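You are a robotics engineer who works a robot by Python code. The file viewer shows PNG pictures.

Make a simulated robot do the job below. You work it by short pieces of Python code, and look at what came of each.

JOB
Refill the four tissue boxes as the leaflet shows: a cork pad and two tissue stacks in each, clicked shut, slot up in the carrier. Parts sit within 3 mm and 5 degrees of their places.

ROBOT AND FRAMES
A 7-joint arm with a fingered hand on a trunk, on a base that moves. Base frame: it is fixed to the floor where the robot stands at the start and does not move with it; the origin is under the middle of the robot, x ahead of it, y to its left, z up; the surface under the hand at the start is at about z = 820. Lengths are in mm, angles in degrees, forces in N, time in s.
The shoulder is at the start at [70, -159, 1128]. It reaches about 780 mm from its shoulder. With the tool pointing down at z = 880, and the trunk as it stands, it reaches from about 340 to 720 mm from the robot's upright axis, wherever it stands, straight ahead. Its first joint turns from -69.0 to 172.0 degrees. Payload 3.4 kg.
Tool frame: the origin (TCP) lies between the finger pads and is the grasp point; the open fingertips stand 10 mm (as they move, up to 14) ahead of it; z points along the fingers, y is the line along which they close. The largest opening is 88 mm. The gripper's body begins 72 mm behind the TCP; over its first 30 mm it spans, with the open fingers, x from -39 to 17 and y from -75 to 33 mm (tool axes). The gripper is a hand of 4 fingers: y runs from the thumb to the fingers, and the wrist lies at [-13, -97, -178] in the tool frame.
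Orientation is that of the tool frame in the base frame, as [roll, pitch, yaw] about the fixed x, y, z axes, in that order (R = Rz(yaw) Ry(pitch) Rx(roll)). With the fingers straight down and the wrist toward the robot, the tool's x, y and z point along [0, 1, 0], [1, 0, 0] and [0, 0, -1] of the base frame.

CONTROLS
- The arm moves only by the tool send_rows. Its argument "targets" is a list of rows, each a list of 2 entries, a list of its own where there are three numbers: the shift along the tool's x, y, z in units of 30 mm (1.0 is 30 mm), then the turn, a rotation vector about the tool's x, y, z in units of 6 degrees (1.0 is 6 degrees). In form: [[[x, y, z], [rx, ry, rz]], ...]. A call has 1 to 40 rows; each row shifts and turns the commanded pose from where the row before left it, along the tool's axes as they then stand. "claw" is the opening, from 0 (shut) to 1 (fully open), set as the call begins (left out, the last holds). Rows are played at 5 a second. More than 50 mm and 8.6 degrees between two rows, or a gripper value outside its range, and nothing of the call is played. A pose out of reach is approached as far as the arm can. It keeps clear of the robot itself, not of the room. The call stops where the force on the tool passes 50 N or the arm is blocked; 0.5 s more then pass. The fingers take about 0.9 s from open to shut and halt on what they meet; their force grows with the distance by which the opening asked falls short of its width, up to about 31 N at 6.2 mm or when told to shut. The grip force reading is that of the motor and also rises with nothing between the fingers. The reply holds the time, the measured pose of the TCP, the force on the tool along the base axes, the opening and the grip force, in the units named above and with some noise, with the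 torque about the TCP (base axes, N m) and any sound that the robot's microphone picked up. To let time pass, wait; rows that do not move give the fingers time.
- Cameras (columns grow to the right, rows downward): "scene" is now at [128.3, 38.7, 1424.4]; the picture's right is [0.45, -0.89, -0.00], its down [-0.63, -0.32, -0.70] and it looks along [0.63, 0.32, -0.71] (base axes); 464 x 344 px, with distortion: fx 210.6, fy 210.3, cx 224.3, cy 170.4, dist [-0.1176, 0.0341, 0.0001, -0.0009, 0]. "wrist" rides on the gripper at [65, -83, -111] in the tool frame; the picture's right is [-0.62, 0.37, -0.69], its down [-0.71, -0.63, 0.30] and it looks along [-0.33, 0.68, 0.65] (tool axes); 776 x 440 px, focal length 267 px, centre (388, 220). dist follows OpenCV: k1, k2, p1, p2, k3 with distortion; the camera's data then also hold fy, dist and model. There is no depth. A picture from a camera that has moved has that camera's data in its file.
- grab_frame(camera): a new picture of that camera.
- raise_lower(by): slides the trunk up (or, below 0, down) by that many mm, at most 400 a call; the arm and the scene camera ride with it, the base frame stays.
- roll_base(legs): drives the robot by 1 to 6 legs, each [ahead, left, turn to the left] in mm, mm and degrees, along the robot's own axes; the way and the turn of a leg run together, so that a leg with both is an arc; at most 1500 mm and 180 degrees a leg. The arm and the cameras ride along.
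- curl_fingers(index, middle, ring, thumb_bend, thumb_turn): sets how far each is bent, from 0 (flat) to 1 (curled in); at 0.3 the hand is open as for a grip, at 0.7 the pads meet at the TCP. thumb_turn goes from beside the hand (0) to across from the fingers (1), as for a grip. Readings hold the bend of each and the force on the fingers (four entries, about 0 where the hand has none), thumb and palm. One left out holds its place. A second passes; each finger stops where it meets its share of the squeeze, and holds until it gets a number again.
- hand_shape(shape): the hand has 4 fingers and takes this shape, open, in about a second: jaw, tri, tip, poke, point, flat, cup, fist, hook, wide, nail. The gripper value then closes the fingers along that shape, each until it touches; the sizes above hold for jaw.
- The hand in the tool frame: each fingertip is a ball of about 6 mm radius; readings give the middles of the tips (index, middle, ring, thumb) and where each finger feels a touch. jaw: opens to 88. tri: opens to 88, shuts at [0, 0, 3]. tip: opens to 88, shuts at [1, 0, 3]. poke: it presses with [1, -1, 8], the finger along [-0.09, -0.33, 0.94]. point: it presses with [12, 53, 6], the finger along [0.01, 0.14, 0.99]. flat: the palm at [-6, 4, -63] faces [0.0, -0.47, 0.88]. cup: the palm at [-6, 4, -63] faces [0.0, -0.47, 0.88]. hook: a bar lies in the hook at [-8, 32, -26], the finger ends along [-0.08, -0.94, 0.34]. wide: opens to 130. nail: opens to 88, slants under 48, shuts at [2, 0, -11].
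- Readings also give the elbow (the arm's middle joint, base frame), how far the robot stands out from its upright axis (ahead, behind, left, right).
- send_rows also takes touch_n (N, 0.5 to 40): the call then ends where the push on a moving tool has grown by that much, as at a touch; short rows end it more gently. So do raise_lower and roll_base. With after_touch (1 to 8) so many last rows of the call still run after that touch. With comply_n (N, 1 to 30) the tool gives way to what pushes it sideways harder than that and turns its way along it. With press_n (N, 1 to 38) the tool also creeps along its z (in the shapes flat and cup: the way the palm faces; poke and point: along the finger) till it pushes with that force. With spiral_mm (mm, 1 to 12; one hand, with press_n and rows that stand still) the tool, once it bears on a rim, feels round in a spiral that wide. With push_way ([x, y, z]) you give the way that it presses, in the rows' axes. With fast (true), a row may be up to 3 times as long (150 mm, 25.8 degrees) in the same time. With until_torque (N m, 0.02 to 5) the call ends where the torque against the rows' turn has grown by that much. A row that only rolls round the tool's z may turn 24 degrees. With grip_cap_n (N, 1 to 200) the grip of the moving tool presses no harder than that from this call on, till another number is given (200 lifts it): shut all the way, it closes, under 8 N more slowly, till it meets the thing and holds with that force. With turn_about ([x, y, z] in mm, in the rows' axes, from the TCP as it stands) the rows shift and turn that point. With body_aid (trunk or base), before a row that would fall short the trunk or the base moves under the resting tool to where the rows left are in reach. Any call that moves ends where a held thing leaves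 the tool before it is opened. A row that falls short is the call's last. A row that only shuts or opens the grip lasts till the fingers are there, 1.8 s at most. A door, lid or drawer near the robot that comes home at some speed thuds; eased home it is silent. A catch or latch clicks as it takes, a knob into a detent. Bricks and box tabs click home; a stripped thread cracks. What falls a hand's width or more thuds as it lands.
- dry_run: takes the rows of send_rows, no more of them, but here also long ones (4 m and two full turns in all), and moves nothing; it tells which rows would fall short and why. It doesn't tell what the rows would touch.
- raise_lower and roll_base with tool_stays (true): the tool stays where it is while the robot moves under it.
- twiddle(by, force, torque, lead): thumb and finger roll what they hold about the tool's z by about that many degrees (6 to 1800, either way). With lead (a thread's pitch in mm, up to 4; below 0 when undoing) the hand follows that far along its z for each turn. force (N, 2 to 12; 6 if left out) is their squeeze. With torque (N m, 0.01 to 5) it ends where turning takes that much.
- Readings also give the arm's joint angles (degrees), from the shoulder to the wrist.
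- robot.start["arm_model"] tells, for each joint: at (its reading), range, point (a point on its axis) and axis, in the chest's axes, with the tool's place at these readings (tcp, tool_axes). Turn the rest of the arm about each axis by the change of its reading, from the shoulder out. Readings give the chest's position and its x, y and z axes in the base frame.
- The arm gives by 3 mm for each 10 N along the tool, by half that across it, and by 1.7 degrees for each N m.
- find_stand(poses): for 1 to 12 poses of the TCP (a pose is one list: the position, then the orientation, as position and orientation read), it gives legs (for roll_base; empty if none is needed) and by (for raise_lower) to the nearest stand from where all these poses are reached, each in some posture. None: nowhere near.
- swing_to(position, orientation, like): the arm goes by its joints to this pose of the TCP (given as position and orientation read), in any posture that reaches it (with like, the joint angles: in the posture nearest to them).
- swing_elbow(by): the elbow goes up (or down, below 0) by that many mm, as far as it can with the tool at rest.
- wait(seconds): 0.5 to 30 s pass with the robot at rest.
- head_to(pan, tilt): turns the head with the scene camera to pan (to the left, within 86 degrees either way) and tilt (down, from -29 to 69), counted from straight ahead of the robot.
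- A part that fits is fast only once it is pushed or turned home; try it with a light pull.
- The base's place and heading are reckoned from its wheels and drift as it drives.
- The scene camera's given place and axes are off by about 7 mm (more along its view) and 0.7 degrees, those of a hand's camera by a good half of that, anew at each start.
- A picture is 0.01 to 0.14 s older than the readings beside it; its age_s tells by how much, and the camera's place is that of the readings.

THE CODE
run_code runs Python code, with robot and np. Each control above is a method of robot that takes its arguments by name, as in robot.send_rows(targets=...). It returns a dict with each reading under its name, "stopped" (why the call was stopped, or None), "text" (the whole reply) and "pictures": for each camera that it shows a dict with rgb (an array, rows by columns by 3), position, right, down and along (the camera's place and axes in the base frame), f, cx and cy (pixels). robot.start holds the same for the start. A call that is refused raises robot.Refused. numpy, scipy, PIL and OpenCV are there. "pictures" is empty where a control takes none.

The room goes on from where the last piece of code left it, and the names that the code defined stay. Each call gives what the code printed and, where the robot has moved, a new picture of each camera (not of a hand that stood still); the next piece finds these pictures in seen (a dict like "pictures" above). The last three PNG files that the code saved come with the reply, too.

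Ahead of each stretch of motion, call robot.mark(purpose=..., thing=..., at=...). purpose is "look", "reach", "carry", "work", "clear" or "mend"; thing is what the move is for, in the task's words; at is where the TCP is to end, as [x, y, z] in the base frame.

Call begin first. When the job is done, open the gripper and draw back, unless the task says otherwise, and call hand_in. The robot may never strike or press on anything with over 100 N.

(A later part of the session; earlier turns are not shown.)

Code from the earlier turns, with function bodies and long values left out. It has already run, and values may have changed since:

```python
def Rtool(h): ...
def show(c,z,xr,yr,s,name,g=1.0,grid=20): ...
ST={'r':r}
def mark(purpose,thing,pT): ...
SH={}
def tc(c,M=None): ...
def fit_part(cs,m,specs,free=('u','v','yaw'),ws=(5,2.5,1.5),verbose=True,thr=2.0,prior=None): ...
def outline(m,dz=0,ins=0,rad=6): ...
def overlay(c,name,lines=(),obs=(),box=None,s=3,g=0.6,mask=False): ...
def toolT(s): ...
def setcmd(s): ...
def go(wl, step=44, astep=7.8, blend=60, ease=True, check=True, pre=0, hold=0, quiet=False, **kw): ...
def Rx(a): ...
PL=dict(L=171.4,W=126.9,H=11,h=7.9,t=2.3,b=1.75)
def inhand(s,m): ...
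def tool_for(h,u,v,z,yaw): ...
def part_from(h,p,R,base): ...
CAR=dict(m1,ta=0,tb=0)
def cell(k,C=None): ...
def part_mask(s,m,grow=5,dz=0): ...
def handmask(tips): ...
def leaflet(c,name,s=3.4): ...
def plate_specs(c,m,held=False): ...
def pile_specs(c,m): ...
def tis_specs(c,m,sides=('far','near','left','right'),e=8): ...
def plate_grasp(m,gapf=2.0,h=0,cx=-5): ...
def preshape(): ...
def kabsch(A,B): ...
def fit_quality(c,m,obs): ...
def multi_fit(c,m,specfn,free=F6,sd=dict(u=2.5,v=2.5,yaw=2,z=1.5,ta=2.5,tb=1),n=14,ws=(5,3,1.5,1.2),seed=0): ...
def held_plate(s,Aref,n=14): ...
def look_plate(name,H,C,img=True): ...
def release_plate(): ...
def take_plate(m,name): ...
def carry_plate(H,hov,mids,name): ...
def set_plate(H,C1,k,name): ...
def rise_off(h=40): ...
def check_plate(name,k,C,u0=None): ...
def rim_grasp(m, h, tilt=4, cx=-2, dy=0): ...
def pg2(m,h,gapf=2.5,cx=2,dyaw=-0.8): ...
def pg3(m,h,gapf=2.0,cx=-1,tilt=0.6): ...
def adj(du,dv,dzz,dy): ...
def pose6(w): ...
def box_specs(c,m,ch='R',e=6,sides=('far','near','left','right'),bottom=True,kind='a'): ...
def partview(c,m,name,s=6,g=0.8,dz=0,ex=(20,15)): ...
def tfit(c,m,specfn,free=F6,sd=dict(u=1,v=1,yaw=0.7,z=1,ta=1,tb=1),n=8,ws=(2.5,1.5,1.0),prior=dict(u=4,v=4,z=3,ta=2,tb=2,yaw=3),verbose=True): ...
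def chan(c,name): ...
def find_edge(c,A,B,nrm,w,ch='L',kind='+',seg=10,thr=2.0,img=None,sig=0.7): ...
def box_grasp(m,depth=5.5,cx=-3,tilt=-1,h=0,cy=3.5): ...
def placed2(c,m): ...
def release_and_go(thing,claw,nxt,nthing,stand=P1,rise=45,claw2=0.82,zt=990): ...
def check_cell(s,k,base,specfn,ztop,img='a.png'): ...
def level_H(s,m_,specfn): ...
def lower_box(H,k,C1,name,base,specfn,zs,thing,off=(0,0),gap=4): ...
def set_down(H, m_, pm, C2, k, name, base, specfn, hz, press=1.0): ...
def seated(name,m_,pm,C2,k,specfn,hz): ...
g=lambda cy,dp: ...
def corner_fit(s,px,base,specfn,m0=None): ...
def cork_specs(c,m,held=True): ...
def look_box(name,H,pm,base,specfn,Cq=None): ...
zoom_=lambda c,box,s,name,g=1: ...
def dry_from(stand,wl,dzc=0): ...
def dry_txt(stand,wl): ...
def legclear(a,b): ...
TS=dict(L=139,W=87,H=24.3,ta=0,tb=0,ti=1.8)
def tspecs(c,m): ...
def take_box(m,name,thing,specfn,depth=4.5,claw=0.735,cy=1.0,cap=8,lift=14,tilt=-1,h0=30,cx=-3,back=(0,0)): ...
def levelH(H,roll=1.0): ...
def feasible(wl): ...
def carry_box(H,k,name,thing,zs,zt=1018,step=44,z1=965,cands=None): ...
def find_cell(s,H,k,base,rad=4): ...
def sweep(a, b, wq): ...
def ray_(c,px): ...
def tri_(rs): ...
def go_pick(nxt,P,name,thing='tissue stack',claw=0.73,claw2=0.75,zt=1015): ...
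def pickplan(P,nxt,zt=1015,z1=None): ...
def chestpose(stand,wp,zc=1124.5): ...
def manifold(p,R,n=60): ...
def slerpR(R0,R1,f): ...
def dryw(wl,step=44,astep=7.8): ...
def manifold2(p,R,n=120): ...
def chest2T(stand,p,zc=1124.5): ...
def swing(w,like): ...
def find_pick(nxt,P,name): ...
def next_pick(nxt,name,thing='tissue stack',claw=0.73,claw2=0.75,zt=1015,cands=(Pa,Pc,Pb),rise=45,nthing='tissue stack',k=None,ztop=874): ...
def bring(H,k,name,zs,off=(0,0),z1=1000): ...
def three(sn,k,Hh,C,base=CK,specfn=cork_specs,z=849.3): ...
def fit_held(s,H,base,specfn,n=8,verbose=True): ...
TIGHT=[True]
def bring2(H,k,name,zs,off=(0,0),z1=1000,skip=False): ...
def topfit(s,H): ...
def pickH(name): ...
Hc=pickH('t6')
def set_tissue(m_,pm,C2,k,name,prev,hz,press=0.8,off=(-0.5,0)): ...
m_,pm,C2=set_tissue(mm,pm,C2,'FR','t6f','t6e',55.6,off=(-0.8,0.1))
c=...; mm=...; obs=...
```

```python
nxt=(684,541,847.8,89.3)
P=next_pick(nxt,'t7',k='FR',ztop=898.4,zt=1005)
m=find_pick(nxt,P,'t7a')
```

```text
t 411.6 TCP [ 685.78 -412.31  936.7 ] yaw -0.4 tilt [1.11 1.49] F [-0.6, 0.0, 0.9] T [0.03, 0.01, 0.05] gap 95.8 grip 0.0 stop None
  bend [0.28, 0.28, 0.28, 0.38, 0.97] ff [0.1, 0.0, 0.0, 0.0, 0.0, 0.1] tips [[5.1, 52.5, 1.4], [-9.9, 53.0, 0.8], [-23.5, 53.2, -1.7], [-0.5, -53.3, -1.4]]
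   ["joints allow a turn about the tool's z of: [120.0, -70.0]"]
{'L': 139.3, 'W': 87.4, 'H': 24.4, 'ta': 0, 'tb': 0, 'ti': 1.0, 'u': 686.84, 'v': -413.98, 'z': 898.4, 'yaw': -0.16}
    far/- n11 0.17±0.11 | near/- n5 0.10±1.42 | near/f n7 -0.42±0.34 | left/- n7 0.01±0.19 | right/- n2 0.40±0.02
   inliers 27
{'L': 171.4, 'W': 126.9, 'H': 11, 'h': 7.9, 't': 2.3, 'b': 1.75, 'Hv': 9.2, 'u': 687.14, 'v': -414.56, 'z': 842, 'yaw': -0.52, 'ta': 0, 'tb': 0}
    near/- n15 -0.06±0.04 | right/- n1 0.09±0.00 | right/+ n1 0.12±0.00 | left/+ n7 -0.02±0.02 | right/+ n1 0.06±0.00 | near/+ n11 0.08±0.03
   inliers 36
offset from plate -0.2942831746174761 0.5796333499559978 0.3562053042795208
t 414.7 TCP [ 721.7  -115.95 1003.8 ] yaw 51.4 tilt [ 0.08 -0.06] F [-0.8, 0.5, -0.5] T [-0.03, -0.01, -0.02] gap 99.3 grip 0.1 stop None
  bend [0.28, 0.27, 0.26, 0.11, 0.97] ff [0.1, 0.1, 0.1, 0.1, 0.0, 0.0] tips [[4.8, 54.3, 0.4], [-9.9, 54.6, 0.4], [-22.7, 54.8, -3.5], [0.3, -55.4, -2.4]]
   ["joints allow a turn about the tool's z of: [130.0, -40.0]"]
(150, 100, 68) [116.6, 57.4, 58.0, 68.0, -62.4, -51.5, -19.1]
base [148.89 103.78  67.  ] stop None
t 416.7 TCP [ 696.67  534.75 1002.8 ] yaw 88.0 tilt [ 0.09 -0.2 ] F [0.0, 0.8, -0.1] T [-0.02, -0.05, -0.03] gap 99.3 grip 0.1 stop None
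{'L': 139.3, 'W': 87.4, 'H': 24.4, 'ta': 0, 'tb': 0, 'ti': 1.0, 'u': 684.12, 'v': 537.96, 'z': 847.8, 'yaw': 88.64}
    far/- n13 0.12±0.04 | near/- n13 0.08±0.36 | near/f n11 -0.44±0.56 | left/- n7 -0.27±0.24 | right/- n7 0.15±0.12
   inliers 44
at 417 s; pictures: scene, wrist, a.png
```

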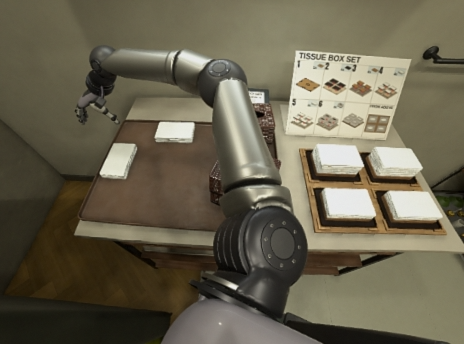

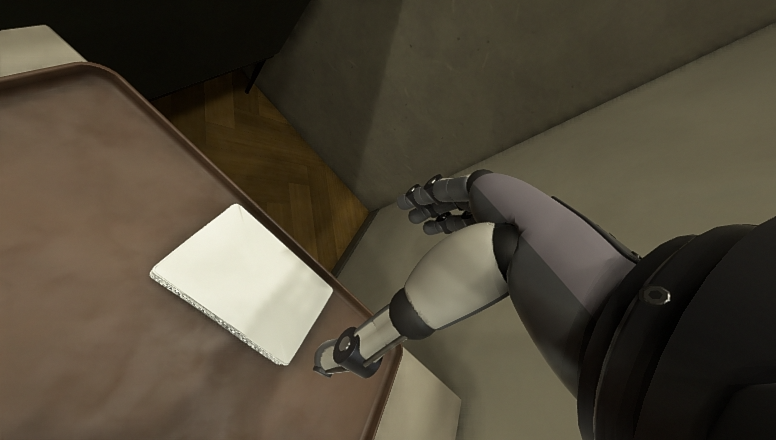

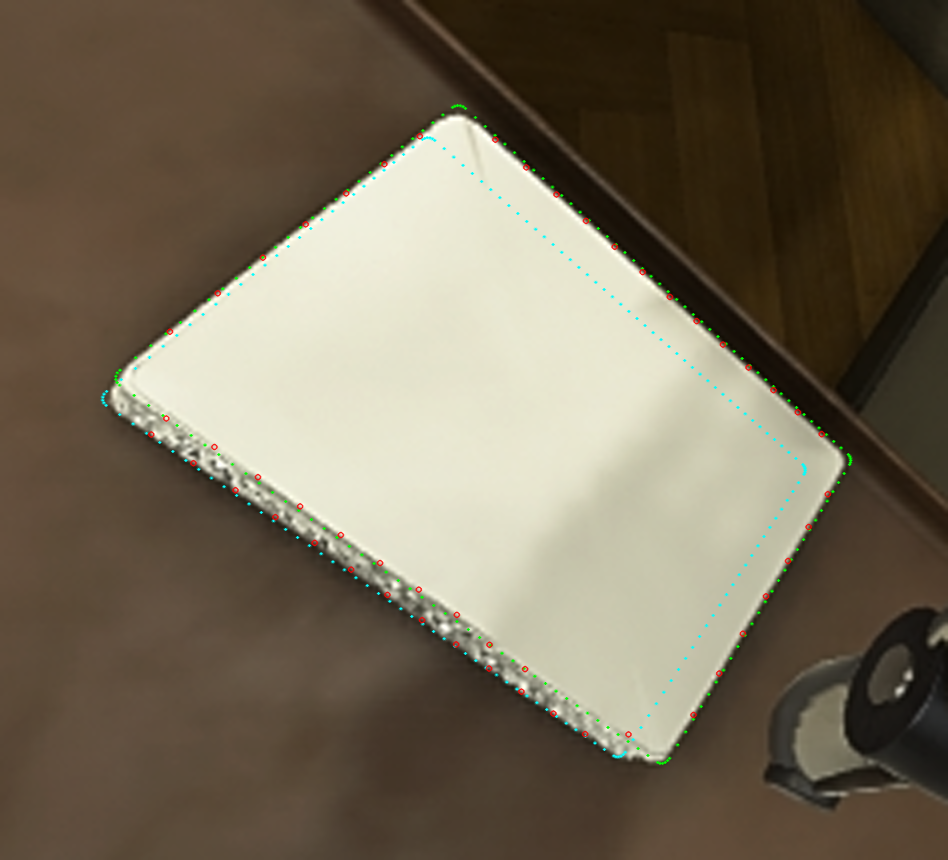

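```python
H,m_=take_box(m,'t7','tissue stack',tspecs,depth=5.8,claw=0.75,cy=1.5,cx=-2,lift=20);print(ST['r']['joint angles'],ST['r']['elbow'])
```

```text
t 418.8 TCP [682.98 536.29 843.2 ] yaw 88.4 tilt [-0.17  1.11] F [0.2, 0.3, -0.5] T [0.01, 0.0, 0.03] gap 99.3 grip 0.1 stop None
  bend [0.28, 0.27, 0.26, 0.11, 0.97] ff [0.0, 0.0, 0.0, 0.1, 0.0, 0.1] tips [[4.8, 54.3, 0.4], [-9.9, 54.6, 0.4], [-22.7, 54.8, -3.5], [0.3, -55.4, -2.4]]
   ["joints allow a turn about the tool's z of: [0.0, -40.0]"]
{'L': 139.3, 'W': 87.4, 'H': 24.4, 'ta': 0, 'tb': 0, 'ti': 1.0, 'u': 683.68, 'v': 538.96, 'z': 847.84, 'yaw': 88.52}
    far/- n4 -0.07±0.03 | near/- n8 0.26±0.18 | near/f n8 -1.27±0.58 | left/- n7 -0.07±0.28 | right/- n2 0.18±0.01
   inliers 21
[[ 51.     5.7   -4.11]
 [ 51.29  -9.    -4.17]
 [ 51.41 -21.82  -0.33]
 [-58.73   1.29  -3.32]]
t 420.3 TCP [683.83 535.64 843.9 ] yaw 88.6 tilt [-0.07  1.1 ] F [0.1, -0.8, 3.7] T [-0.1, -0.03, 0.01] gap 85.9 grip 7.6 stop None
  bend [0.3, 0.32, 0.32, 0.0, 0.94] ff [4.6, 1.7, 2.0, 0.0, 9.5, 0.0] tips [[4.8, 49.3, 1.6], [-10.3, 48.3, 3.7], [-22.8, 48.4, 0.6], [-0.7, -51.7, -0.8]]
   ['mean force: [0.04, -0.38, 1.47]', 'touch: [[4.7, 44.2, -3.3], [-10.0, 43.9, 3.4], [-23.0, 43.8, 0.5], [1.2, -43.5, -5.0]]', "joints allow a turn about the tool's z of: [0.0, -40.0]"]
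t 421.6 TCP [683.34 535.36 862.8 ] yaw 88.3 tilt [-0.07  1.  ] F [-0.2, 1.1, -0.9] T [0.01, -0.05, 0.02] gap 86.4 grip 8.0 stop None
  bend [0.31, 0.32, 0.32, 0.23, 0.98] ff [4.2, 1.9, 2.2, 0.1, 8.0, 0.0] tips [[4.7, 48.8, 2.3], [-10.3, 48.3, 3.7], [-22.8, 48.4, 0.6], [-0.8, -51.5, 1.1]]
   ['mean force: [-0.18, -0.01, -0.22]', 'touch: [[5.1, 43.2, -2.6], [-10.1, 44.0, 4.7], [-23.0, 43.7, -0.2], [0.6, -44.5, -4.0]]', "joints allow a turn about the tool's z of: [0.0, -40.0]"]
{'L': 139.3, 'W': 87.4, 'H': 24.4, 'ta': -1.22, 'tb': -1.75, 'ti': 1.0, 'u': 682.97, 'v': 535.54, 'z': 867.0, 'yaw': 87.95}
    far/- n4 -0.03±0.16 | near/- n9 0.06±0.22 | near/f n8 -0.20±0.63 | left/- n7 -0.05±0.21 | right/- n2 0.04±0.14
[-1.22  0.92 -3.31] [-0.54 -1.4   0.45] [[ 47.78   6.44  -5.91]
 [ 47.38  -8.53  -7.67]
 [ 47.6  -21.1   -4.88]
 [-52.46   0.12  -3.91]]
[99.4, 57.0, 57.1, 70.1, -60.9, -31.9, -22.8] [523.9, 329.7, 1142.0]
at 422 s; pictures: scene, wrist, a.png
```

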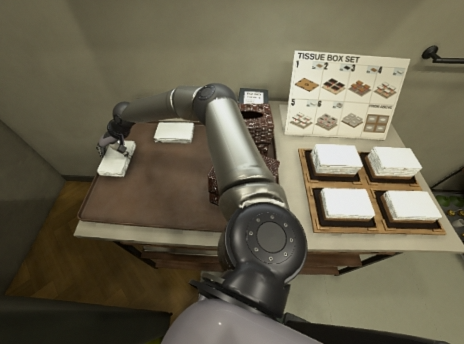

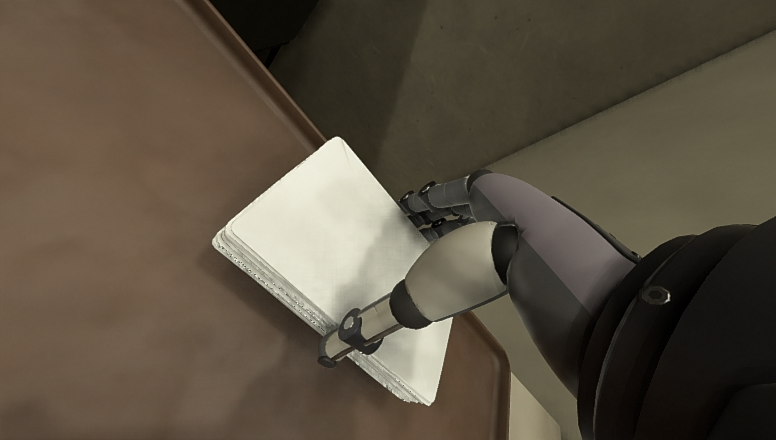

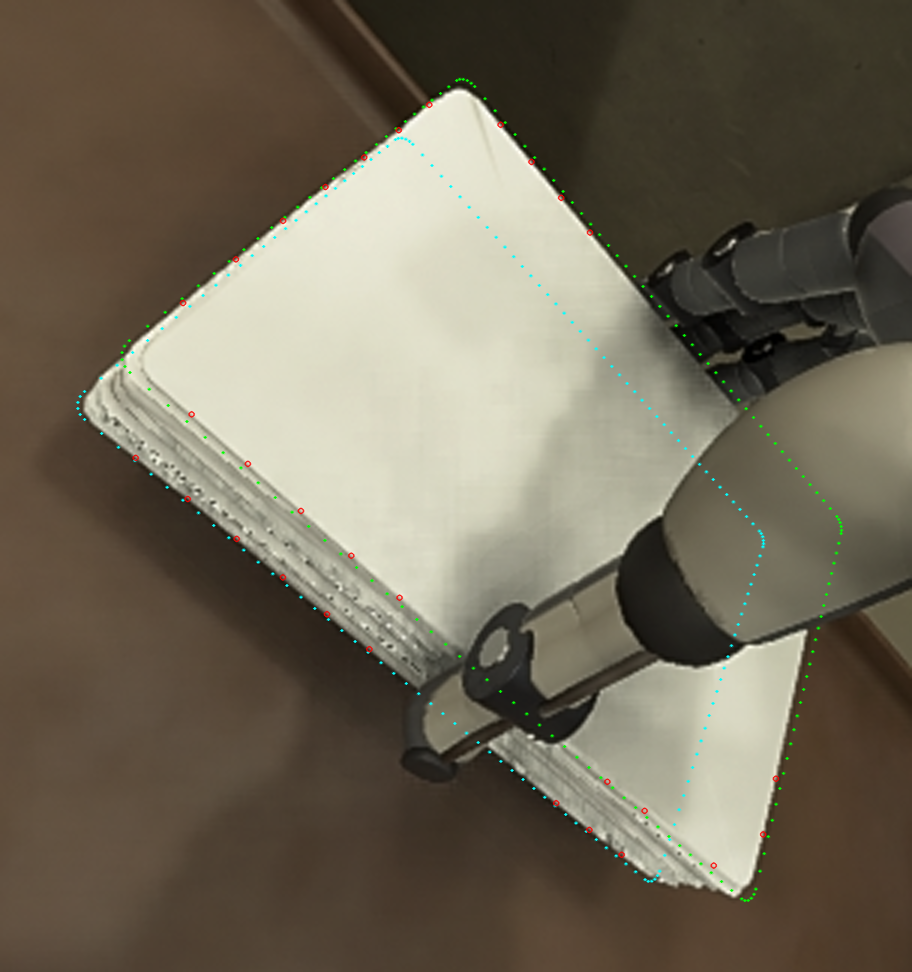

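```python
def bring2(H,k,name,zs,off=(0,0),z1=1000,skip=False):
    Hc=H
    s=SH[name+'d'] if skip else carry_box(levelH(H),k,name+'d','tissue stack',zs,z1=z1)
    C1=find_cell(s,H,k,TS)
    m_,obs,c=topfit(s,Hc);print(inhand(s,m_)[0],fit_quality(c,m_,obs),ST['r']['touch'])
    assert abs(C1['u']-CAR['u'])<8 and abs(C1['v']-CAR['v'])<8 and np.linalg.norm(inhand(s,m_)[0]-Hc[0])<2
    CAR.update(u=C1['u'],v=C1['v'],yaw=C1['yaw'])
    k2,p2=three(name+'d',k,Hc,CAR,TS,tspecs,874)
    m_=part_from(Hc,*toolT(s),TS)
    Hl=inhand(s,dict(m_,tb=m_['tb']+1.3,ta=0.8*m_['ta'],yaw=m_['yaw']+0.5))
    u,v,y=cell(k,C1);u+=off[0];v+=off[1]
    w=tool_for(Hl,u,v,zs+5,y);mark('carry','tissue stack',w[0]-[0,0,5])
    r=go([tool_for(Hl,u,v,zs+30,y),w],step=34,blend=20,hold=1);assert not r['stopped']
    TIGHT[0]=True
    H,m_,pm,C2=look_box(name+'e',Hc,dict(PL,u=u,v=v,z=842,yaw=y,ta=0,tb=0),TS,tspecs,C1);TIGHT[0]=False
    m_,obs,c=topfit(SH[name+'e'],Hc);H=inhand(SH[name+'e'],m_)
    print(H[0],cell(k,C2))
    return H,m_,pm,C2
H,m_,pm,C2=bring2(H,'NL','t7',898.2,off=(0,0),z1=980)
```

```text
(30, -130, 30) [ 588.63  344.65 1014.68] 36.93632668919238
t 424.9 TCP [ 589.91  346.11 1012.2 ] yaw 37.2 tilt [1.16 0.63] F [0.7, 0.6, -0.7] T [0.04, 0.01, -0.01] gap 88.2 grip 7.5 stop None
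  bend [0.31, 0.32, 0.33, 0.33, 0.97] ff [4.0, 1.7, 2.3, 0.0, 7.9, 0.0] tips [[4.7, 48.8, 2.3], [-10.3, 48.3, 3.7], [-22.8, 48.4, 0.6], [-0.2, -50.1, 0.7]]
   ['touch: [[4.8, 44.0, -3.0], [-9.8, 43.5, 2.7], [-23.0, 42.6, 0.6], [0.9, -43.9, -3.5]]', "joints allow a turn about the tool's z of: [210.0, -230.0]"]
base [  29.2  -131.91   29.8 ] stop None
t 427.4 TCP [ 526.67 -203.53 1012.5 ] yaw 0.0 tilt [ 1.4 -0.2] F [-0.4, 0.2, -0.1] T [0.02, 0.0, 0.03] gap 81.6 grip 8.7 stop None
   ['touch: [[5.1, 44.4, -2.5], [-9.1, 42.7, 3.8], [-22.8, 44.1, -0.3], [-0.2, -43.6, -5.1]]']
[3.9, 1.7, 2.4, 0.0, 8.2, 0.0] [[4.7, 48.8, 2.3], [-8.3, 48.1, 3.5], [-22.6, 46.9, -0.1], [-0.2, -50.1, 0.7]] [0.32, 0.32, 0.33, 0.36, 0.97]
carrier 19 603.59 -305.57 -1.17
{'L': 139.3, 'W': 87.4, 'H': 24.4, 'ta': np.float64(-1.43), 'tb': np.float64(-1.86), 'ti': 1.0, 'u': 527.57, 'v': -202.56, 'z': np.float64(1016.51), 'yaw': -0.65}
    near/f n9 -0.00±0.60 | left/- n7 -0.02±0.22 | right/- n2 1.35±0.24
[-0.96  1.3  -3.3 ] 14 [[5.1, 44.4, -2.5], [-9.1, 42.7, 3.8], [-22.8, 44.1, -0.3], [-0.2, -43.6, -5.1]]
{'L': 139.3, 'W': 87.4, 'H': 24.4, 'ta': 0, 'tb': 0, 'ti': 1.0, 'u': 526.38, 'v': -196.93, 'z': 874, 'yaw': -1.2}
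    near/- n13 0.47±0.63 | near/f n13 -0.18±0.59 | left/- n3 0.10±0.24
   inliers 20
plate-cell 0.57 0.79  lower-cell 0.94 1.75 yaw -0.02
t 429.0 TCP [ 526.  -199.6  900.1] yaw -0.9 tilt [0.81 0.79] F [-0.3, 0.4, -0.6] T [0.03, -0.02, 0.05] gap 87.8 grip 8.0 stop None
  bend [0.32, 0.32, 0.33, 0.27, 0.97] ff [3.7, 1.7, 2.1, 0.1, 7.2, 0.1] tips [[4.7, 48.8, 2.3], [-10.1, 47.9, 4.3], [-22.6, 46.9, -0.1], [0.4, -50.7, 0.9]]
   ['touch: [[4.2, 43.3, -3.0], [-9.9, 43.3, 4.2], [-23.4, 42.7, -0.5], [0.8, -45.3, -4.0]]', "joints allow a turn about the tool's z of: [210.0, -230.0]"]
{'L': 139.3, 'W': 87.4, 'H': 24.4, 'ta': -0.29, 'tb': -0.57, 'ti': 1.0, 'u': 525.02, 'v': -199.73, 'z': 903.05, 'yaw': -1.96}
    far/- n4 0.02±0.05 | near/- n10 -0.31±1.03 | near/f n9 0.09±0.66 | left/- n7 -0.00±0.22 | right/- n2 -0.02±0.10
{'u': 603.75, 'v': -307.59, 'z': 836.76} n 20 mad 0.20
    {'ui': (5, 0.32), 'uo': (4, 0.27), 'vi': (2, -0.22), 'vo': (9, -0.09)}
{'L': 171.4, 'W': 126.9, 'H': 11, 'h': 7.9, 't': 2.3, 'b': 1.75, 'Hv': 9.2, 'u': 526.09, 'v': -199.53, 'z': 842.47, 'yaw': -1.19, 'ta': 0, 'tb': 0}
    near/- n15 -0.03±0.10 | left/+ n1 -0.00±0.00 | near/+ n11 0.05±0.03
   inliers 27
{'L': 139.3, 'W': 87.4, 'H': 24.4, 'ta': np.float64(-0.42), 'tb': np.float64(-1.26), 'ti': 1.0, 'u': 525.33, 'v': -199.71, 'z': np.float64(903.07), 'yaw': -1.79}
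    far/- n4 -0.74±0.09 | near/f n9 0.00±0.62 | left/- n7 -0.01±0.30 | right/- n2 0.13±0.19
[-0.94  0.62 -3.31] (np.float64(525.605091570633), np.float64(-200.70457861792897), -1.1718141703401792)
at 429 s; pictures: scene, wrist, b.png, a.png
```

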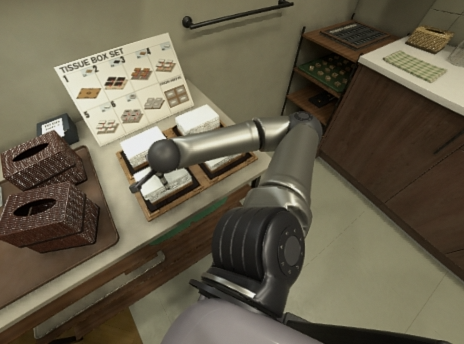

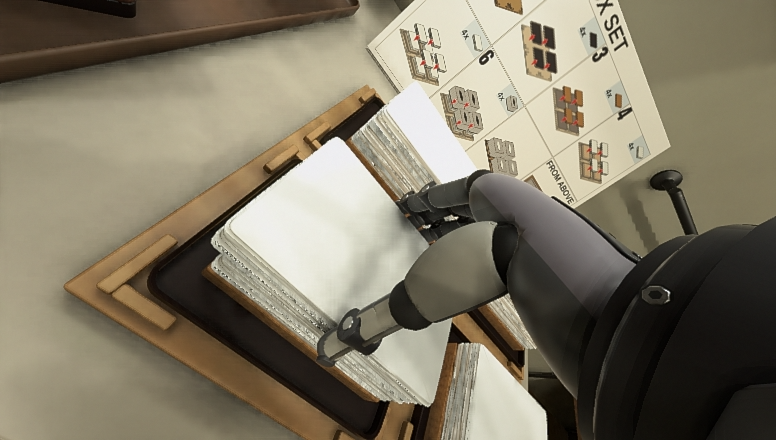

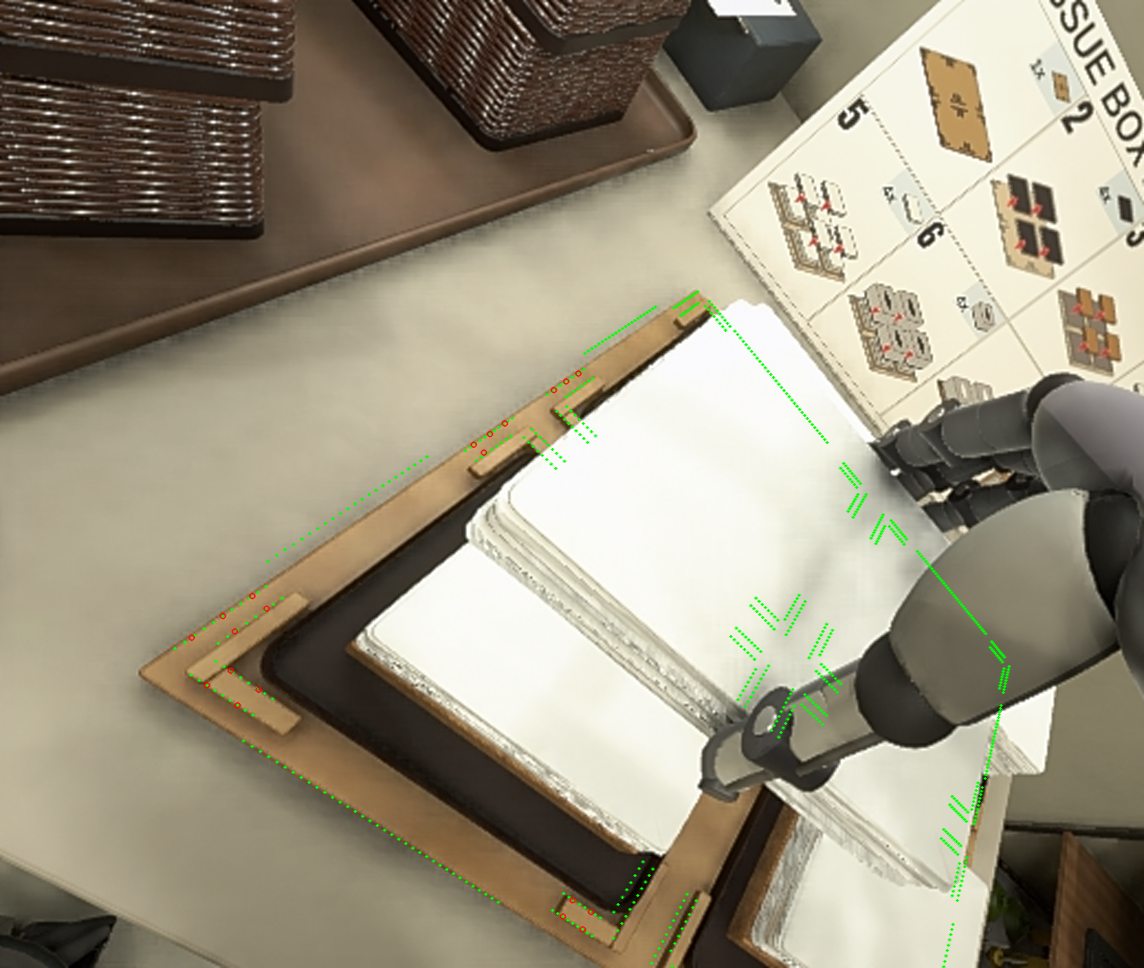

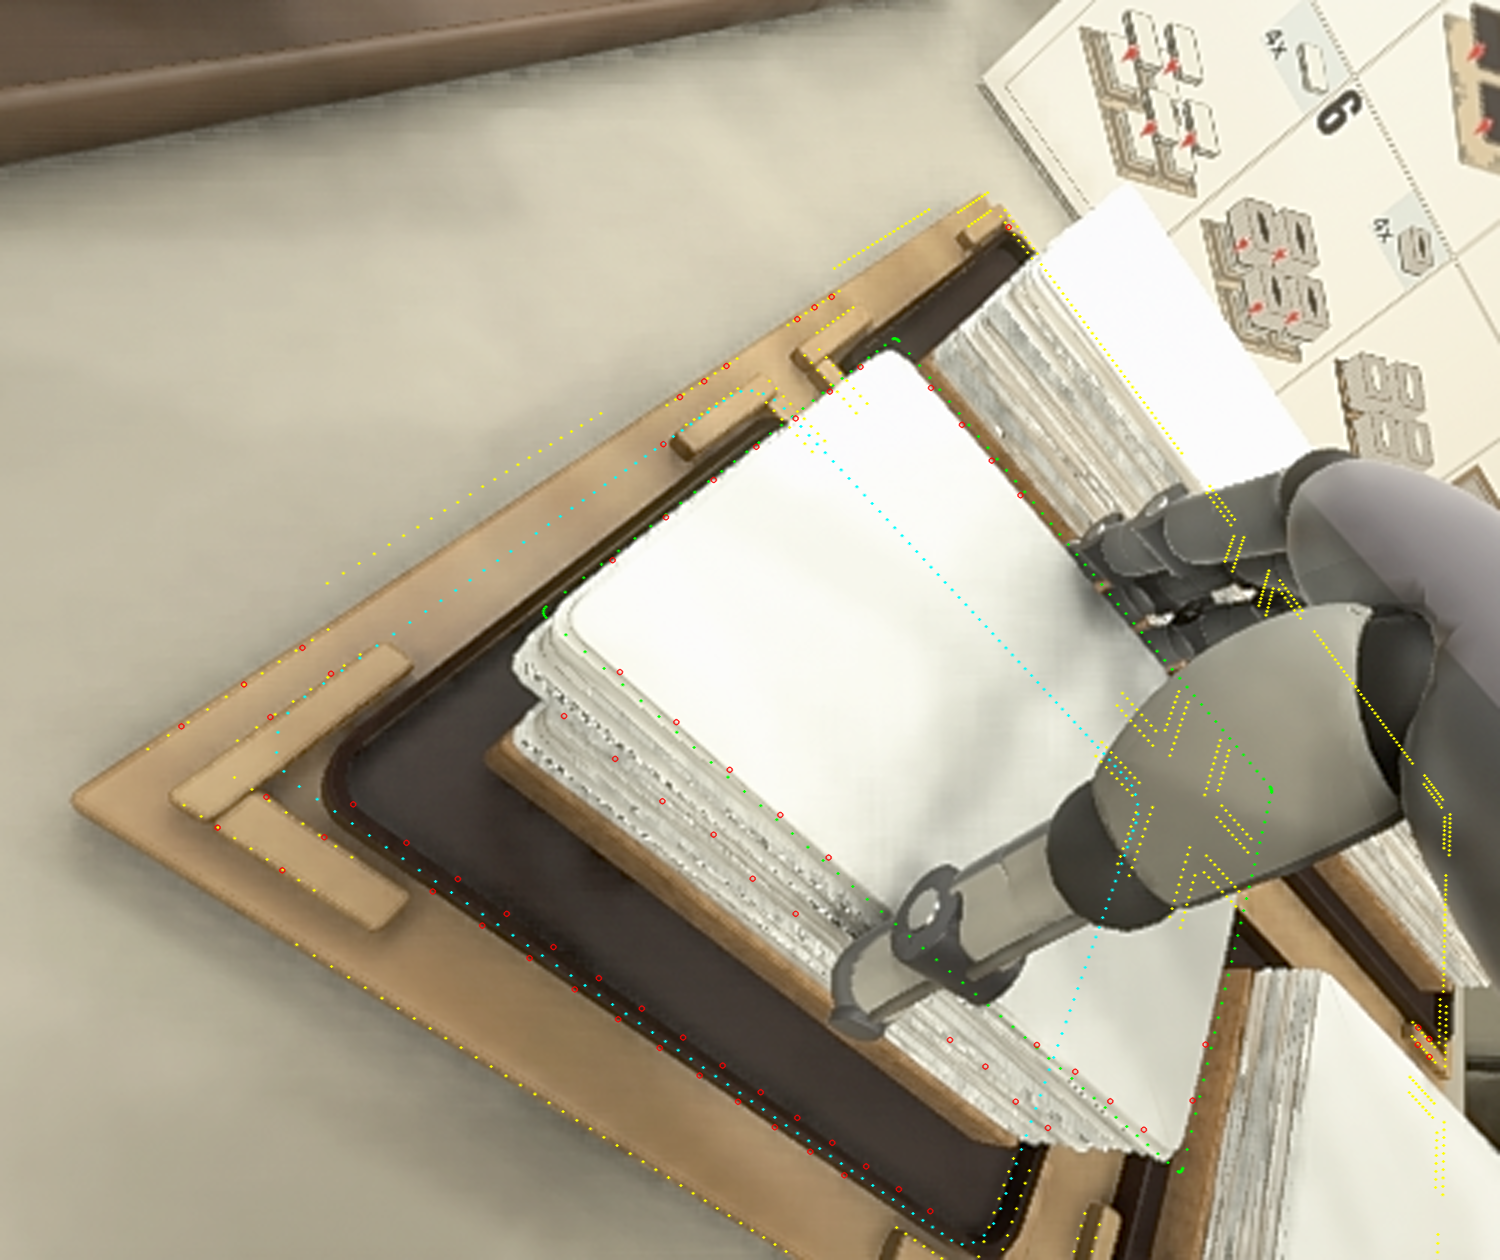

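```python
s=SH['t7e'];Hc=pickH('t7')
C1=find_cell(s,H,'NL',TS,rad=6);CAR.update(u=C1['u'],v=C1['v'],yaw=C1['yaw'])
u,v,y=cell('NL',C1)
TIGHT[0]=True;_,m_,pm,C2=look_box(s,Hc,dict(PL,u=u,v=v,z=842,yaw=y,ta=0,tb=0),TS,tspecs,C1);TIGHT[0]=False
m_,obs,c=topfit(s,Hc);print(cell('NL',C2))
Cd=find_cell(SH['t7d'],H,'NL',TS,rad=3);three('t7d','NL',Hc,Cd,TS,tspecs,874)
```

```text
carrier 21 604.09 -314.14 -1.04
{'L': 139.3, 'W': 87.4, 'H': 24.4, 'ta': -0.29, 'tb': -0.57, 'ti': 1.0, 'u': 525.02, 'v': -199.73, 'z': 903.05, 'yaw': -1.96}
    far/- n4 0.02±0.05 | near/- n10 -0.31±1.03 | near/f n9 0.09±0.66 | left/- n7 -0.00±0.22 | right/- n2 -0.02±0.10
{'u': 604.05, 'v': -314.16, 'z': 836.28} n 25 mad 0.19
    {'ui': (4, 0.21), 'uo': (4, 0.36), 'vi': (5, -0.25), 'vo': (12, -0.09)}
{'L': 171.4, 'W': 126.9, 'H': 11, 'h': 7.9, 't': 2.3, 'b': 1.75, 'Hv': 9.2, 'u': 525.88, 'v': -207.89, 'z': 842.66, 'yaw': -1.16, 'ta': 0, 'tb': 0}
    near/- n14 -0.04±0.05 | right/- n1 0.04±0.00 | right/+ n1 -0.00±0.00 | left/+ n1 -0.02±0.00 | right/+ n1 0.00±0.00 | near/+ n11 0.08±0.03
   inliers 29
{'L': 139.3, 'W': 87.4, 'H': 24.4, 'ta': np.float64(-0.42), 'tb': np.float64(-1.26), 'ti': 1.0, 'u': 525.33, 'v': -199.71, 'z': np.float64(903.07), 'yaw': -1.79}
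    far/- n4 -0.74±0.09 | near/f n9 0.00±0.62 | left/- n7 -0.01±0.30 | right/- n2 0.13±0.19
(np.float64(525.6608762943242), np.float64(-207.44833936850733), -1.0401769186879755)
carrier 19 603.59 -305.57 -1.17
{'L': 139.3, 'W': 87.4, 'H': 24.4, 'ta': 0, 'tb': 0, 'ti': 1.0, 'u': 526.38, 'v': -196.93, 'z': 874, 'yaw': -1.2}
    near/- n13 0.47±0.63 | near/f n13 -0.18±0.59 | left/- n3 0.10±0.24
   inliers 20
plate-cell 0.57 0.79  lower-cell 0.94 1.75 yaw -0.02
at 429 s; pictures: a.png, b.png
```

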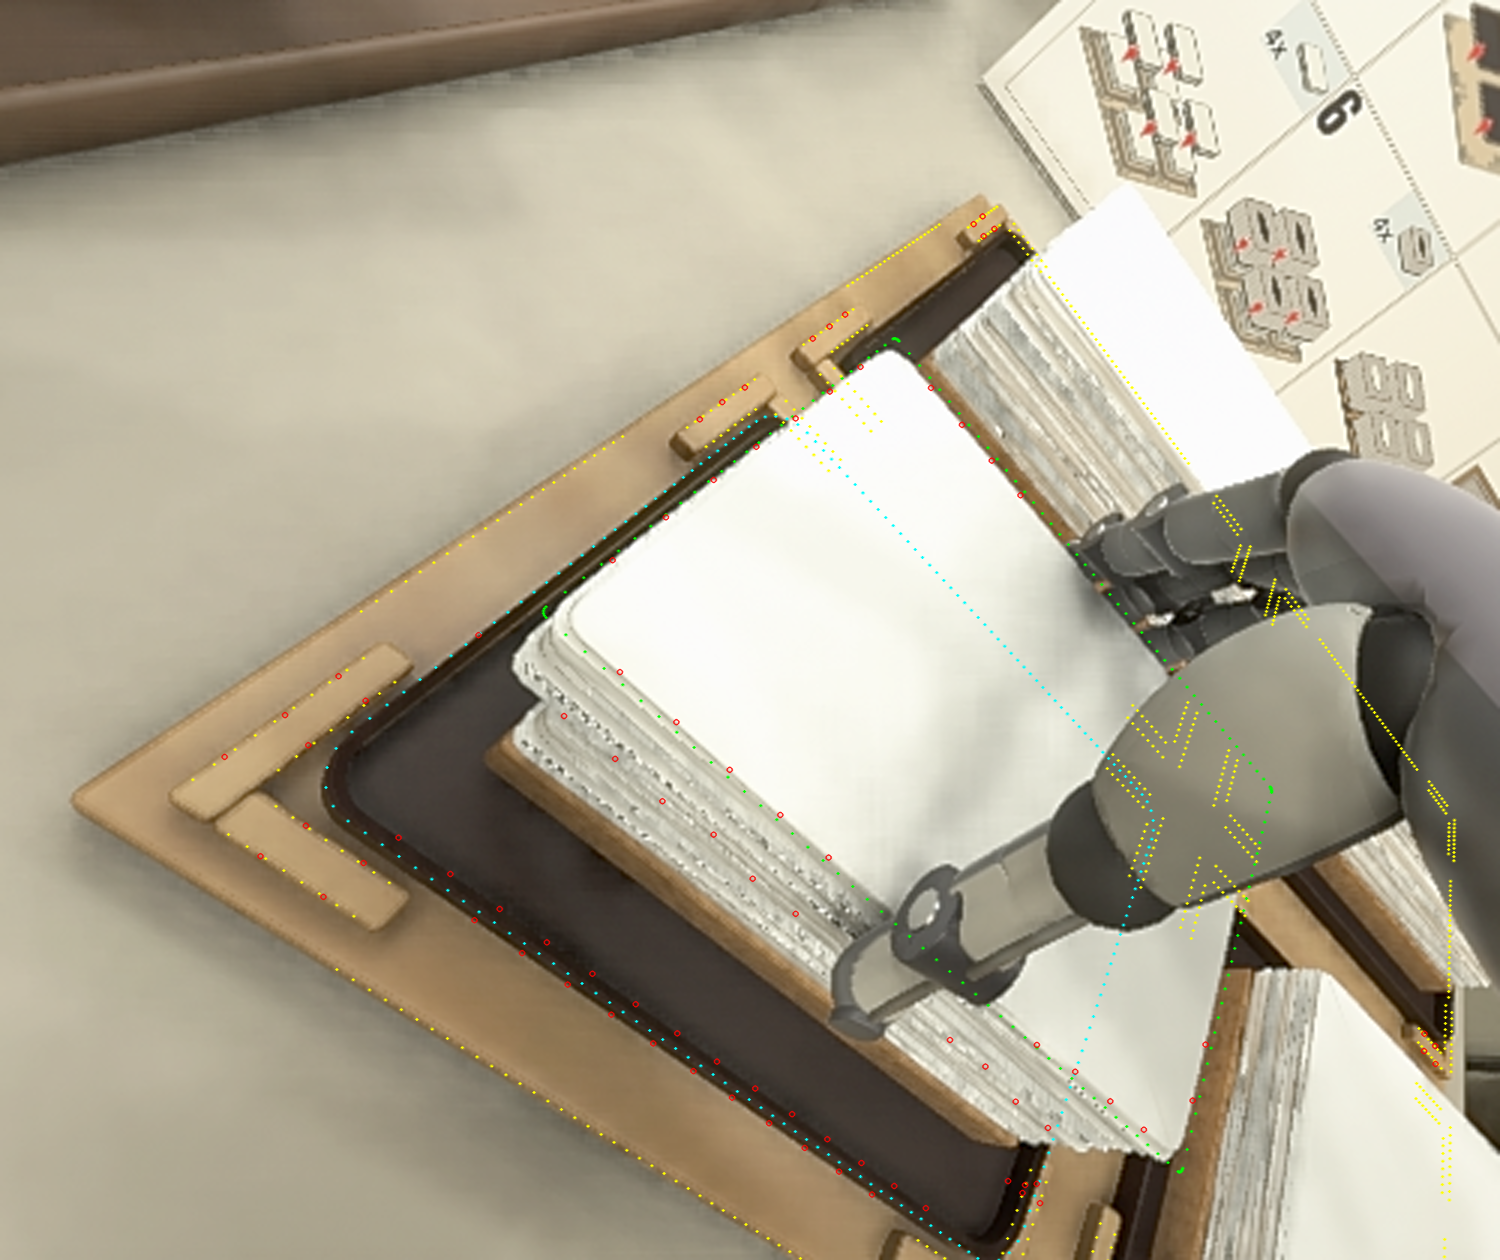

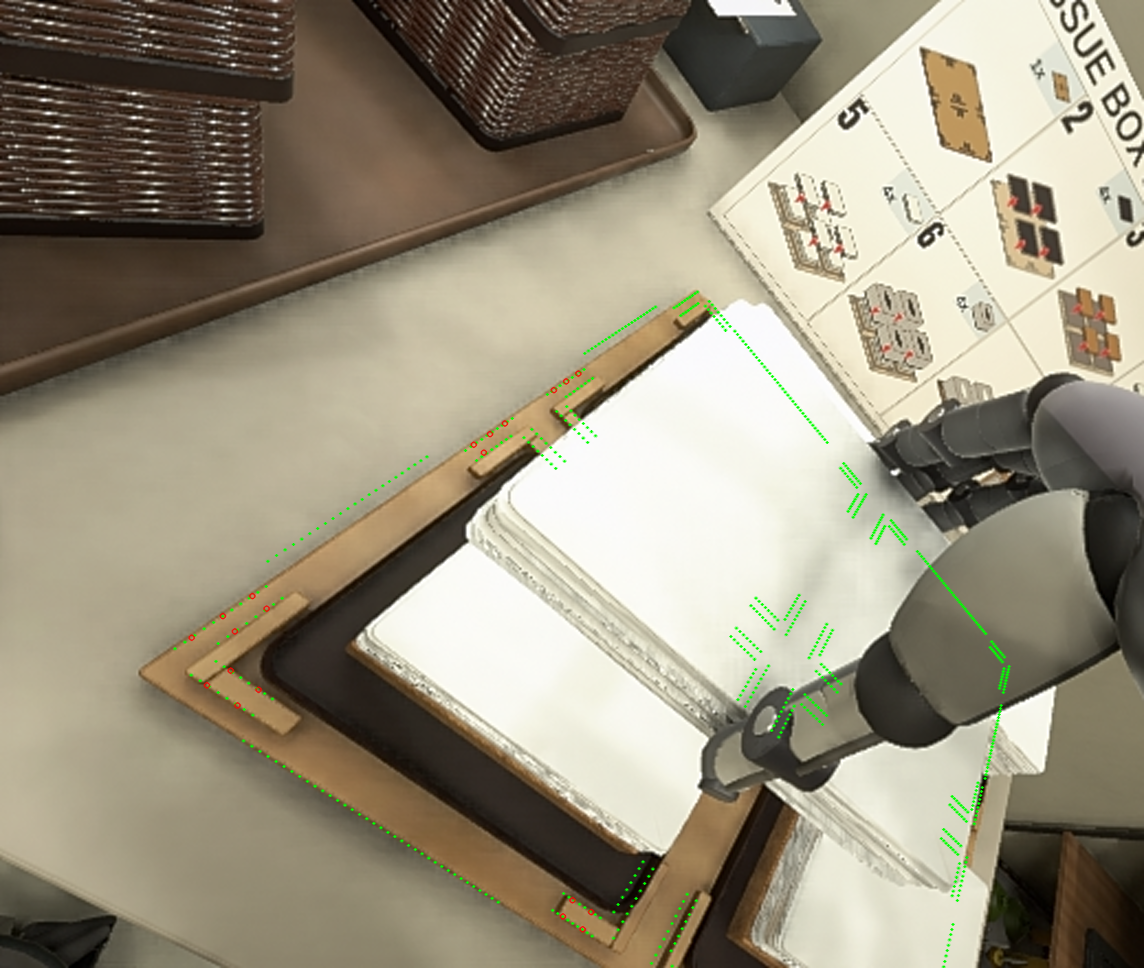

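```python
def set_tissue(m_,pm,C2,k,name,prev,hz,press=0.8,off=(-0.5,0),f=0.5):
    cu,cv,cy=cell(k,C2);u=0.5*(cu+pm['u'])+off[0];v=0.5*(cv+pm['v'])+off[1];zs=pm['z']+hz
    Hh=inhand(SH[prev],dict(m_,tb=m_['tb']+1.3,ta=0.8*m_['ta'],yaw=m_['yaw']+0.6))
    print('aim',u,v,zs,'now',m_['u'],m_['v'],m_['z'])
    y=0.5*(pm['yaw']+cy)
    w1=tool_for(Hh,u,v,zs-press+f*(m_['z']-zs+press),y);w2=tool_for(Hh,u,v,zs-press,y)
    r=go([w1,w2],step=3.5,astep=2,blend=1,hold=2)
    return seated(name,dict(m_,u=u,v=v),pm,C2,k,tspecs,hz)
setcmd(SH['t7e'])
m_,pm,C2=set_tissue(m_,pm,C2,'NL','t7f','t7e',55.8,off=(-0.2,0.2),f=0.85)
```

```text
aim 525.5704484720402 -207.47093880893482 898.4582943888585 now 525.3335070282346 -199.71459494524046 903.0685816385079
t 430.5 TCP [ 526.57 -207.97  895.6 ] yaw -1.0 tilt [0.92 0.88] F [0.7, -0.5, 1.0] T [-0.01, -0.03, 0.01] gap 87.7 grip 7.5 stop None
  bend [0.32, 0.32, 0.33, 0.27, 0.98] ff [4.0, 1.5, 2.5, 0.0, 7.4, 0.1] tips [[5.1, 47.3, 1.5], [-9.9, 47.8, 4.5], [-22.6, 46.9, -0.1], [-1.0, -51.1, 0.7]]
   ['mean force: [0.1, 0.07, 1.03]', 'touch: [[6.0, 43.1, -4.0], [-9.0, 41.8, 3.9], [-24.0, 43.2, 0.2], [0.0, -45.2, -3.8]]', "joints allow a turn about the tool's z of: [100.0, -230.0]"]
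{'L': 171.4, 'W': 126.9, 'H': 11, 'h': 7.9, 't': 2.3, 'b': 1.75, 'Hv': 9.2, 'u': 526.06, 'v': -207.26, 'z': 841.29, 'yaw': -1.02, 'ta': 0, 'tb': 0}
    near/- n14 -0.02±0.05 | left/+ n7 0.01±0.04 | near/+ n11 0.02±0.02
   inliers 32
{'u': 603.7, 'v': -313.9, 'z': 838.17} n 21 mad 0.25
    {'ui': (2, 0.36), 'uo': (4, 0.21), 'vi': (4, -0.5), 'vo': (11, 0.04)}
{'L': 139.3, 'W': 87.4, 'H': 24.4, 'ta': 0, 'tb': 0, 'ti': 1.0, 'u': 523.34, 'v': -207.51, 'z': 897.09, 'yaw': -1.5}
    near/- n9 0.00±0.35 | left/- n7 -0.00±0.38
   inliers 14
part-plate -2.73 -0.25 yaw -0.47 | part-cell -1.97 -0.33
at 431 s; pictures: scene, wrist, a.png
```

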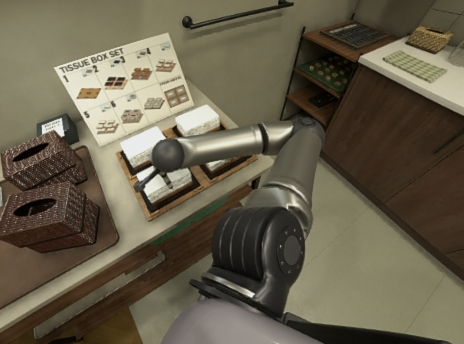

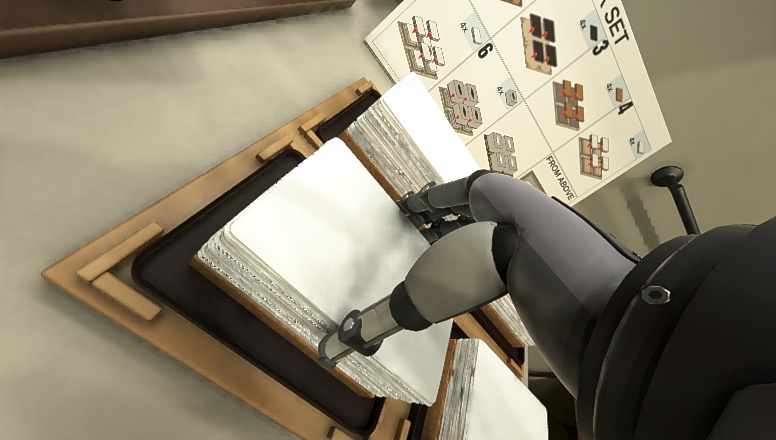

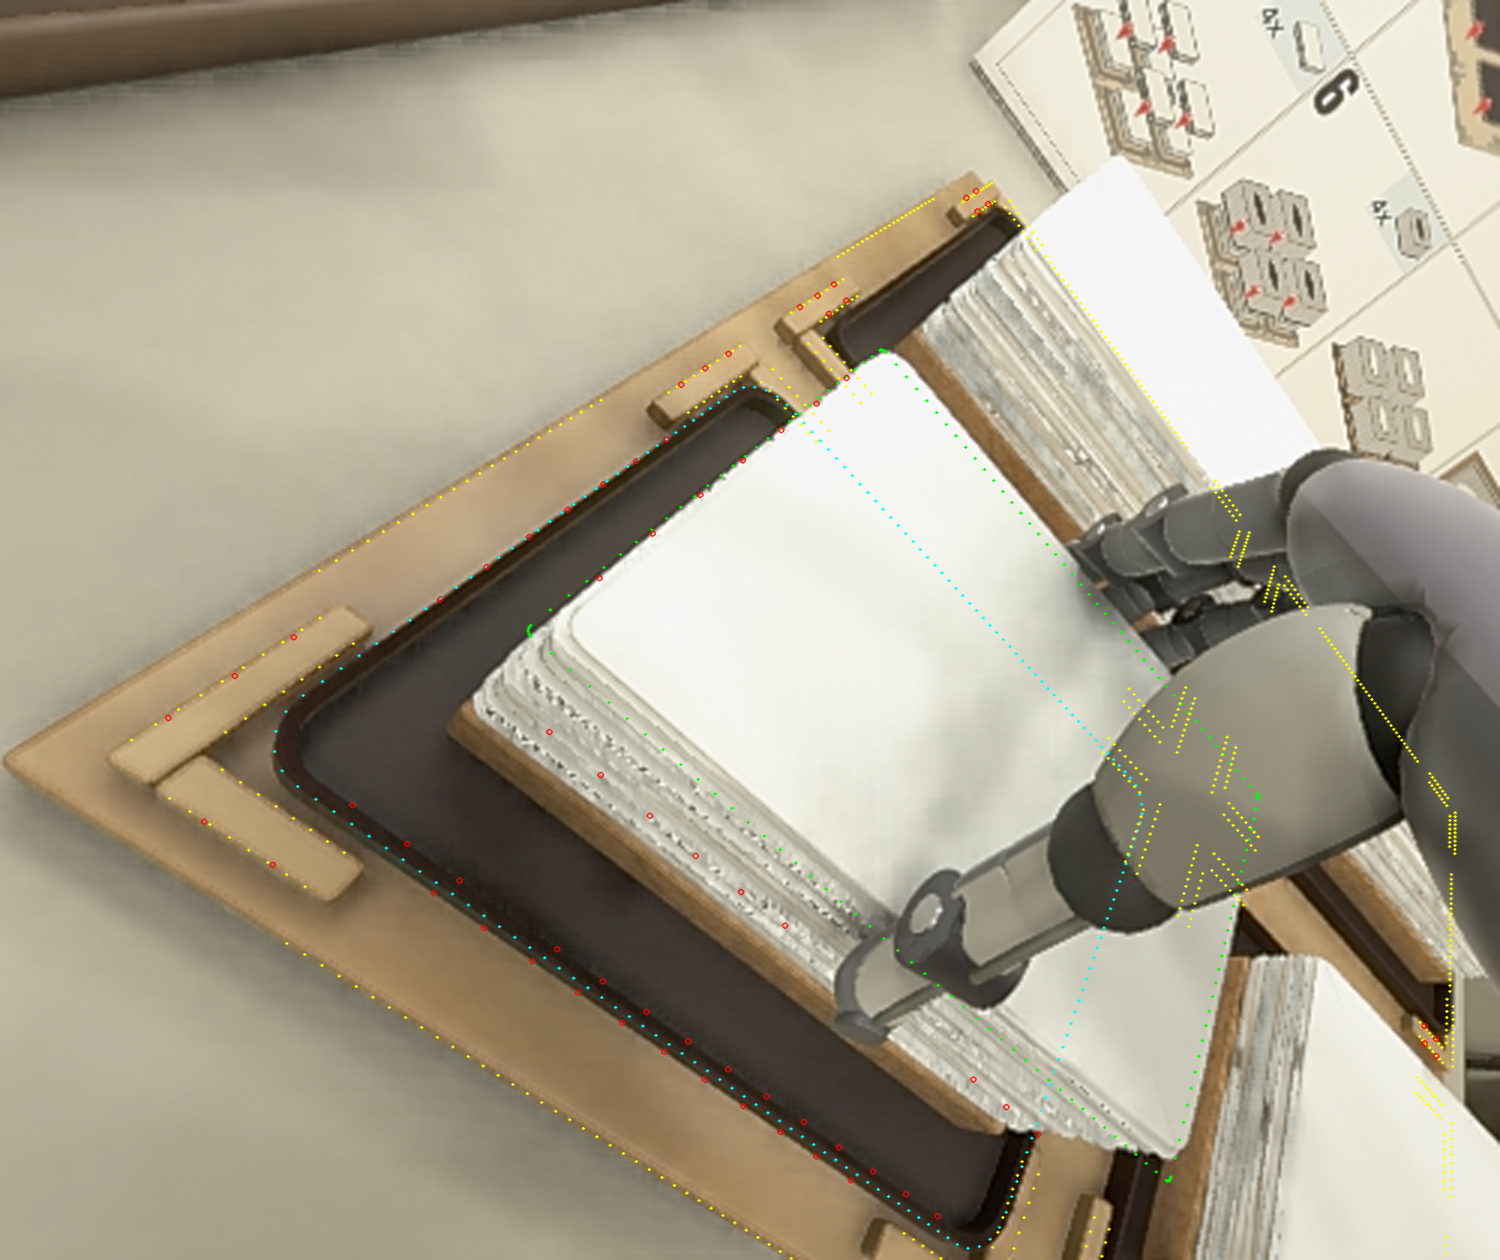

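```python
mm,obs,c=topfit(SH['t7f'],Hc);print(inhand(SH['t7f'],mm)[0],'vs plate',mm['u']-pm['u'],mm['v']-pm['v'],'vs cell',np.array(cell('NL',C2))[:2]-[mm['u'],mm['v']])
```

```text
{'L': 139.3, 'W': 87.4, 'H': 24.4, 'ta': np.float64(-0.57), 'tb': np.float64(-1.39), 'ti': 1.0, 'u': 525.62, 'v': -207.62, 'z': np.float64(899.64), 'yaw': -1.02}
    far/- n4 -0.62±0.05 | near/f n9 0.04±0.60 | left/- n7 -0.01±0.29 | right/- n2 0.91±0.18
[-1.26  0.65 -3.31] vs plate -0.4384310949652672 -0.359546771968553 vs cell [-0.32  0.43]
at 431 s; pictures: none, as the robot has not moved
```

```python
CAR.update(u=C2['u'],v=C2['v'])
nxt=(830,357,847.8,-0.5)
P=next_pick(nxt,'t8',k='NL',ztop=898.4,zt=1010)
m=find_pick(nxt,P,'t8a')
```

```text
t 433.1 TCP [ 523.91 -208.57  940.3 ] yaw -1.0 tilt [1.02 1.28] F [0.0, 0.6, 0.9] T [0.02, 0.01, 0.03] gap 93.7 grip 0.0 stop None
  bend [0.29, 0.28, 0.28, 0.38, 0.97] ff [0.1, 0.0, 0.1, 0.0, 0.1, 0.0] tips [[4.8, 50.3, 2.1], [-9.1, 53.0, 1.0], [-22.9, 53.9, -1.9], [-0.3, -54.4, -1.2]]
   ["joints allow a turn about the tool's z of: [100.0, -230.0]"]
{'L': 139.3, 'W': 87.4, 'H': 24.4, 'ta': 0, 'tb': 0, 'ti': 1.0, 'u': 524.94, 'v': -207.82, 'z': 898.4, 'yaw': -0.73}
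    far/- n12 0.55±0.10 | near/- n4 -0.01±0.99 | near/f n9 -0.73±0.38 | left/- n7 -0.11±0.37 | right/- n2 0.98±0.01
   inliers 15
{'L': 171.4, 'W': 126.9, 'H': 11, 'h': 7.9, 't': 2.3, 'b': 1.75, 'Hv': 9.2, 'u': 526.81, 'v': -207.3, 'z': 842, 'yaw': -1.11, 'ta': 0, 'tb': 0}
    near/- n15 -0.09±0.05 | right/- n1 0.19±0.00 | right/+ n1 0.09±0.00 | left/+ n7 -0.03±0.03 | right/+ n1 0.07±0.00 | near/+ n11 0.11±0.05
   inliers 36
offset from plate -1.864942753936134 -0.5165349081533464 0.37368296759822506
t 436.1 TCP [ 721.28 -353.59 1008.2 ] yaw -38.6 tilt [-0.06  0.56] F [0.2, 0.0, -0.3] T [0.01, -0.01, -0.02] gap 96.6 grip 0.1 stop None
  bend [0.28, 0.27, 0.26, 0.1, 0.97] ff [0.0, 0.0, 0.0, 0.1, 0.1, 0.0] tips [[4.7, 50.7, 2.0], [-9.4, 55.2, 0.9], [-23.3, 54.1, -2.8], [0.2, -54.3, -2.4]]
   ["joints allow a turn about the tool's z of: [70.0, -100.0]"]
(150, 100, 68) [136.6, 74.3, 43.0, 79.8, -113.3, -77.7, 72.7]
base [154.5  100.45  67.3 ] stop None
t 438.4 TCP [ 838.26  344.26 1008.1 ] yaw -1.1 tilt [-0.39  0.41] F [-0.1, 0.4, 0.9] T [0.02, 0.0, 0.02] gap 96.6 grip 0.0 stop None
{'L': 139.3, 'W': 87.4, 'H': 24.4, 'ta': 0, 'tb': 0, 'ti': 1.0, 'u': 829.09, 'v': 356.82, 'z': 847.8, 'yaw': -0.76}
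    far/- n13 0.13±0.06 | near/- n13 0.12±0.43 | near/f n11 -0.25±0.49 | left/- n7 -0.52±0.36 | right/- n7 0.26±0.12
   inliers 40
at 438 s; pictures: scene, wrist, a.png
```

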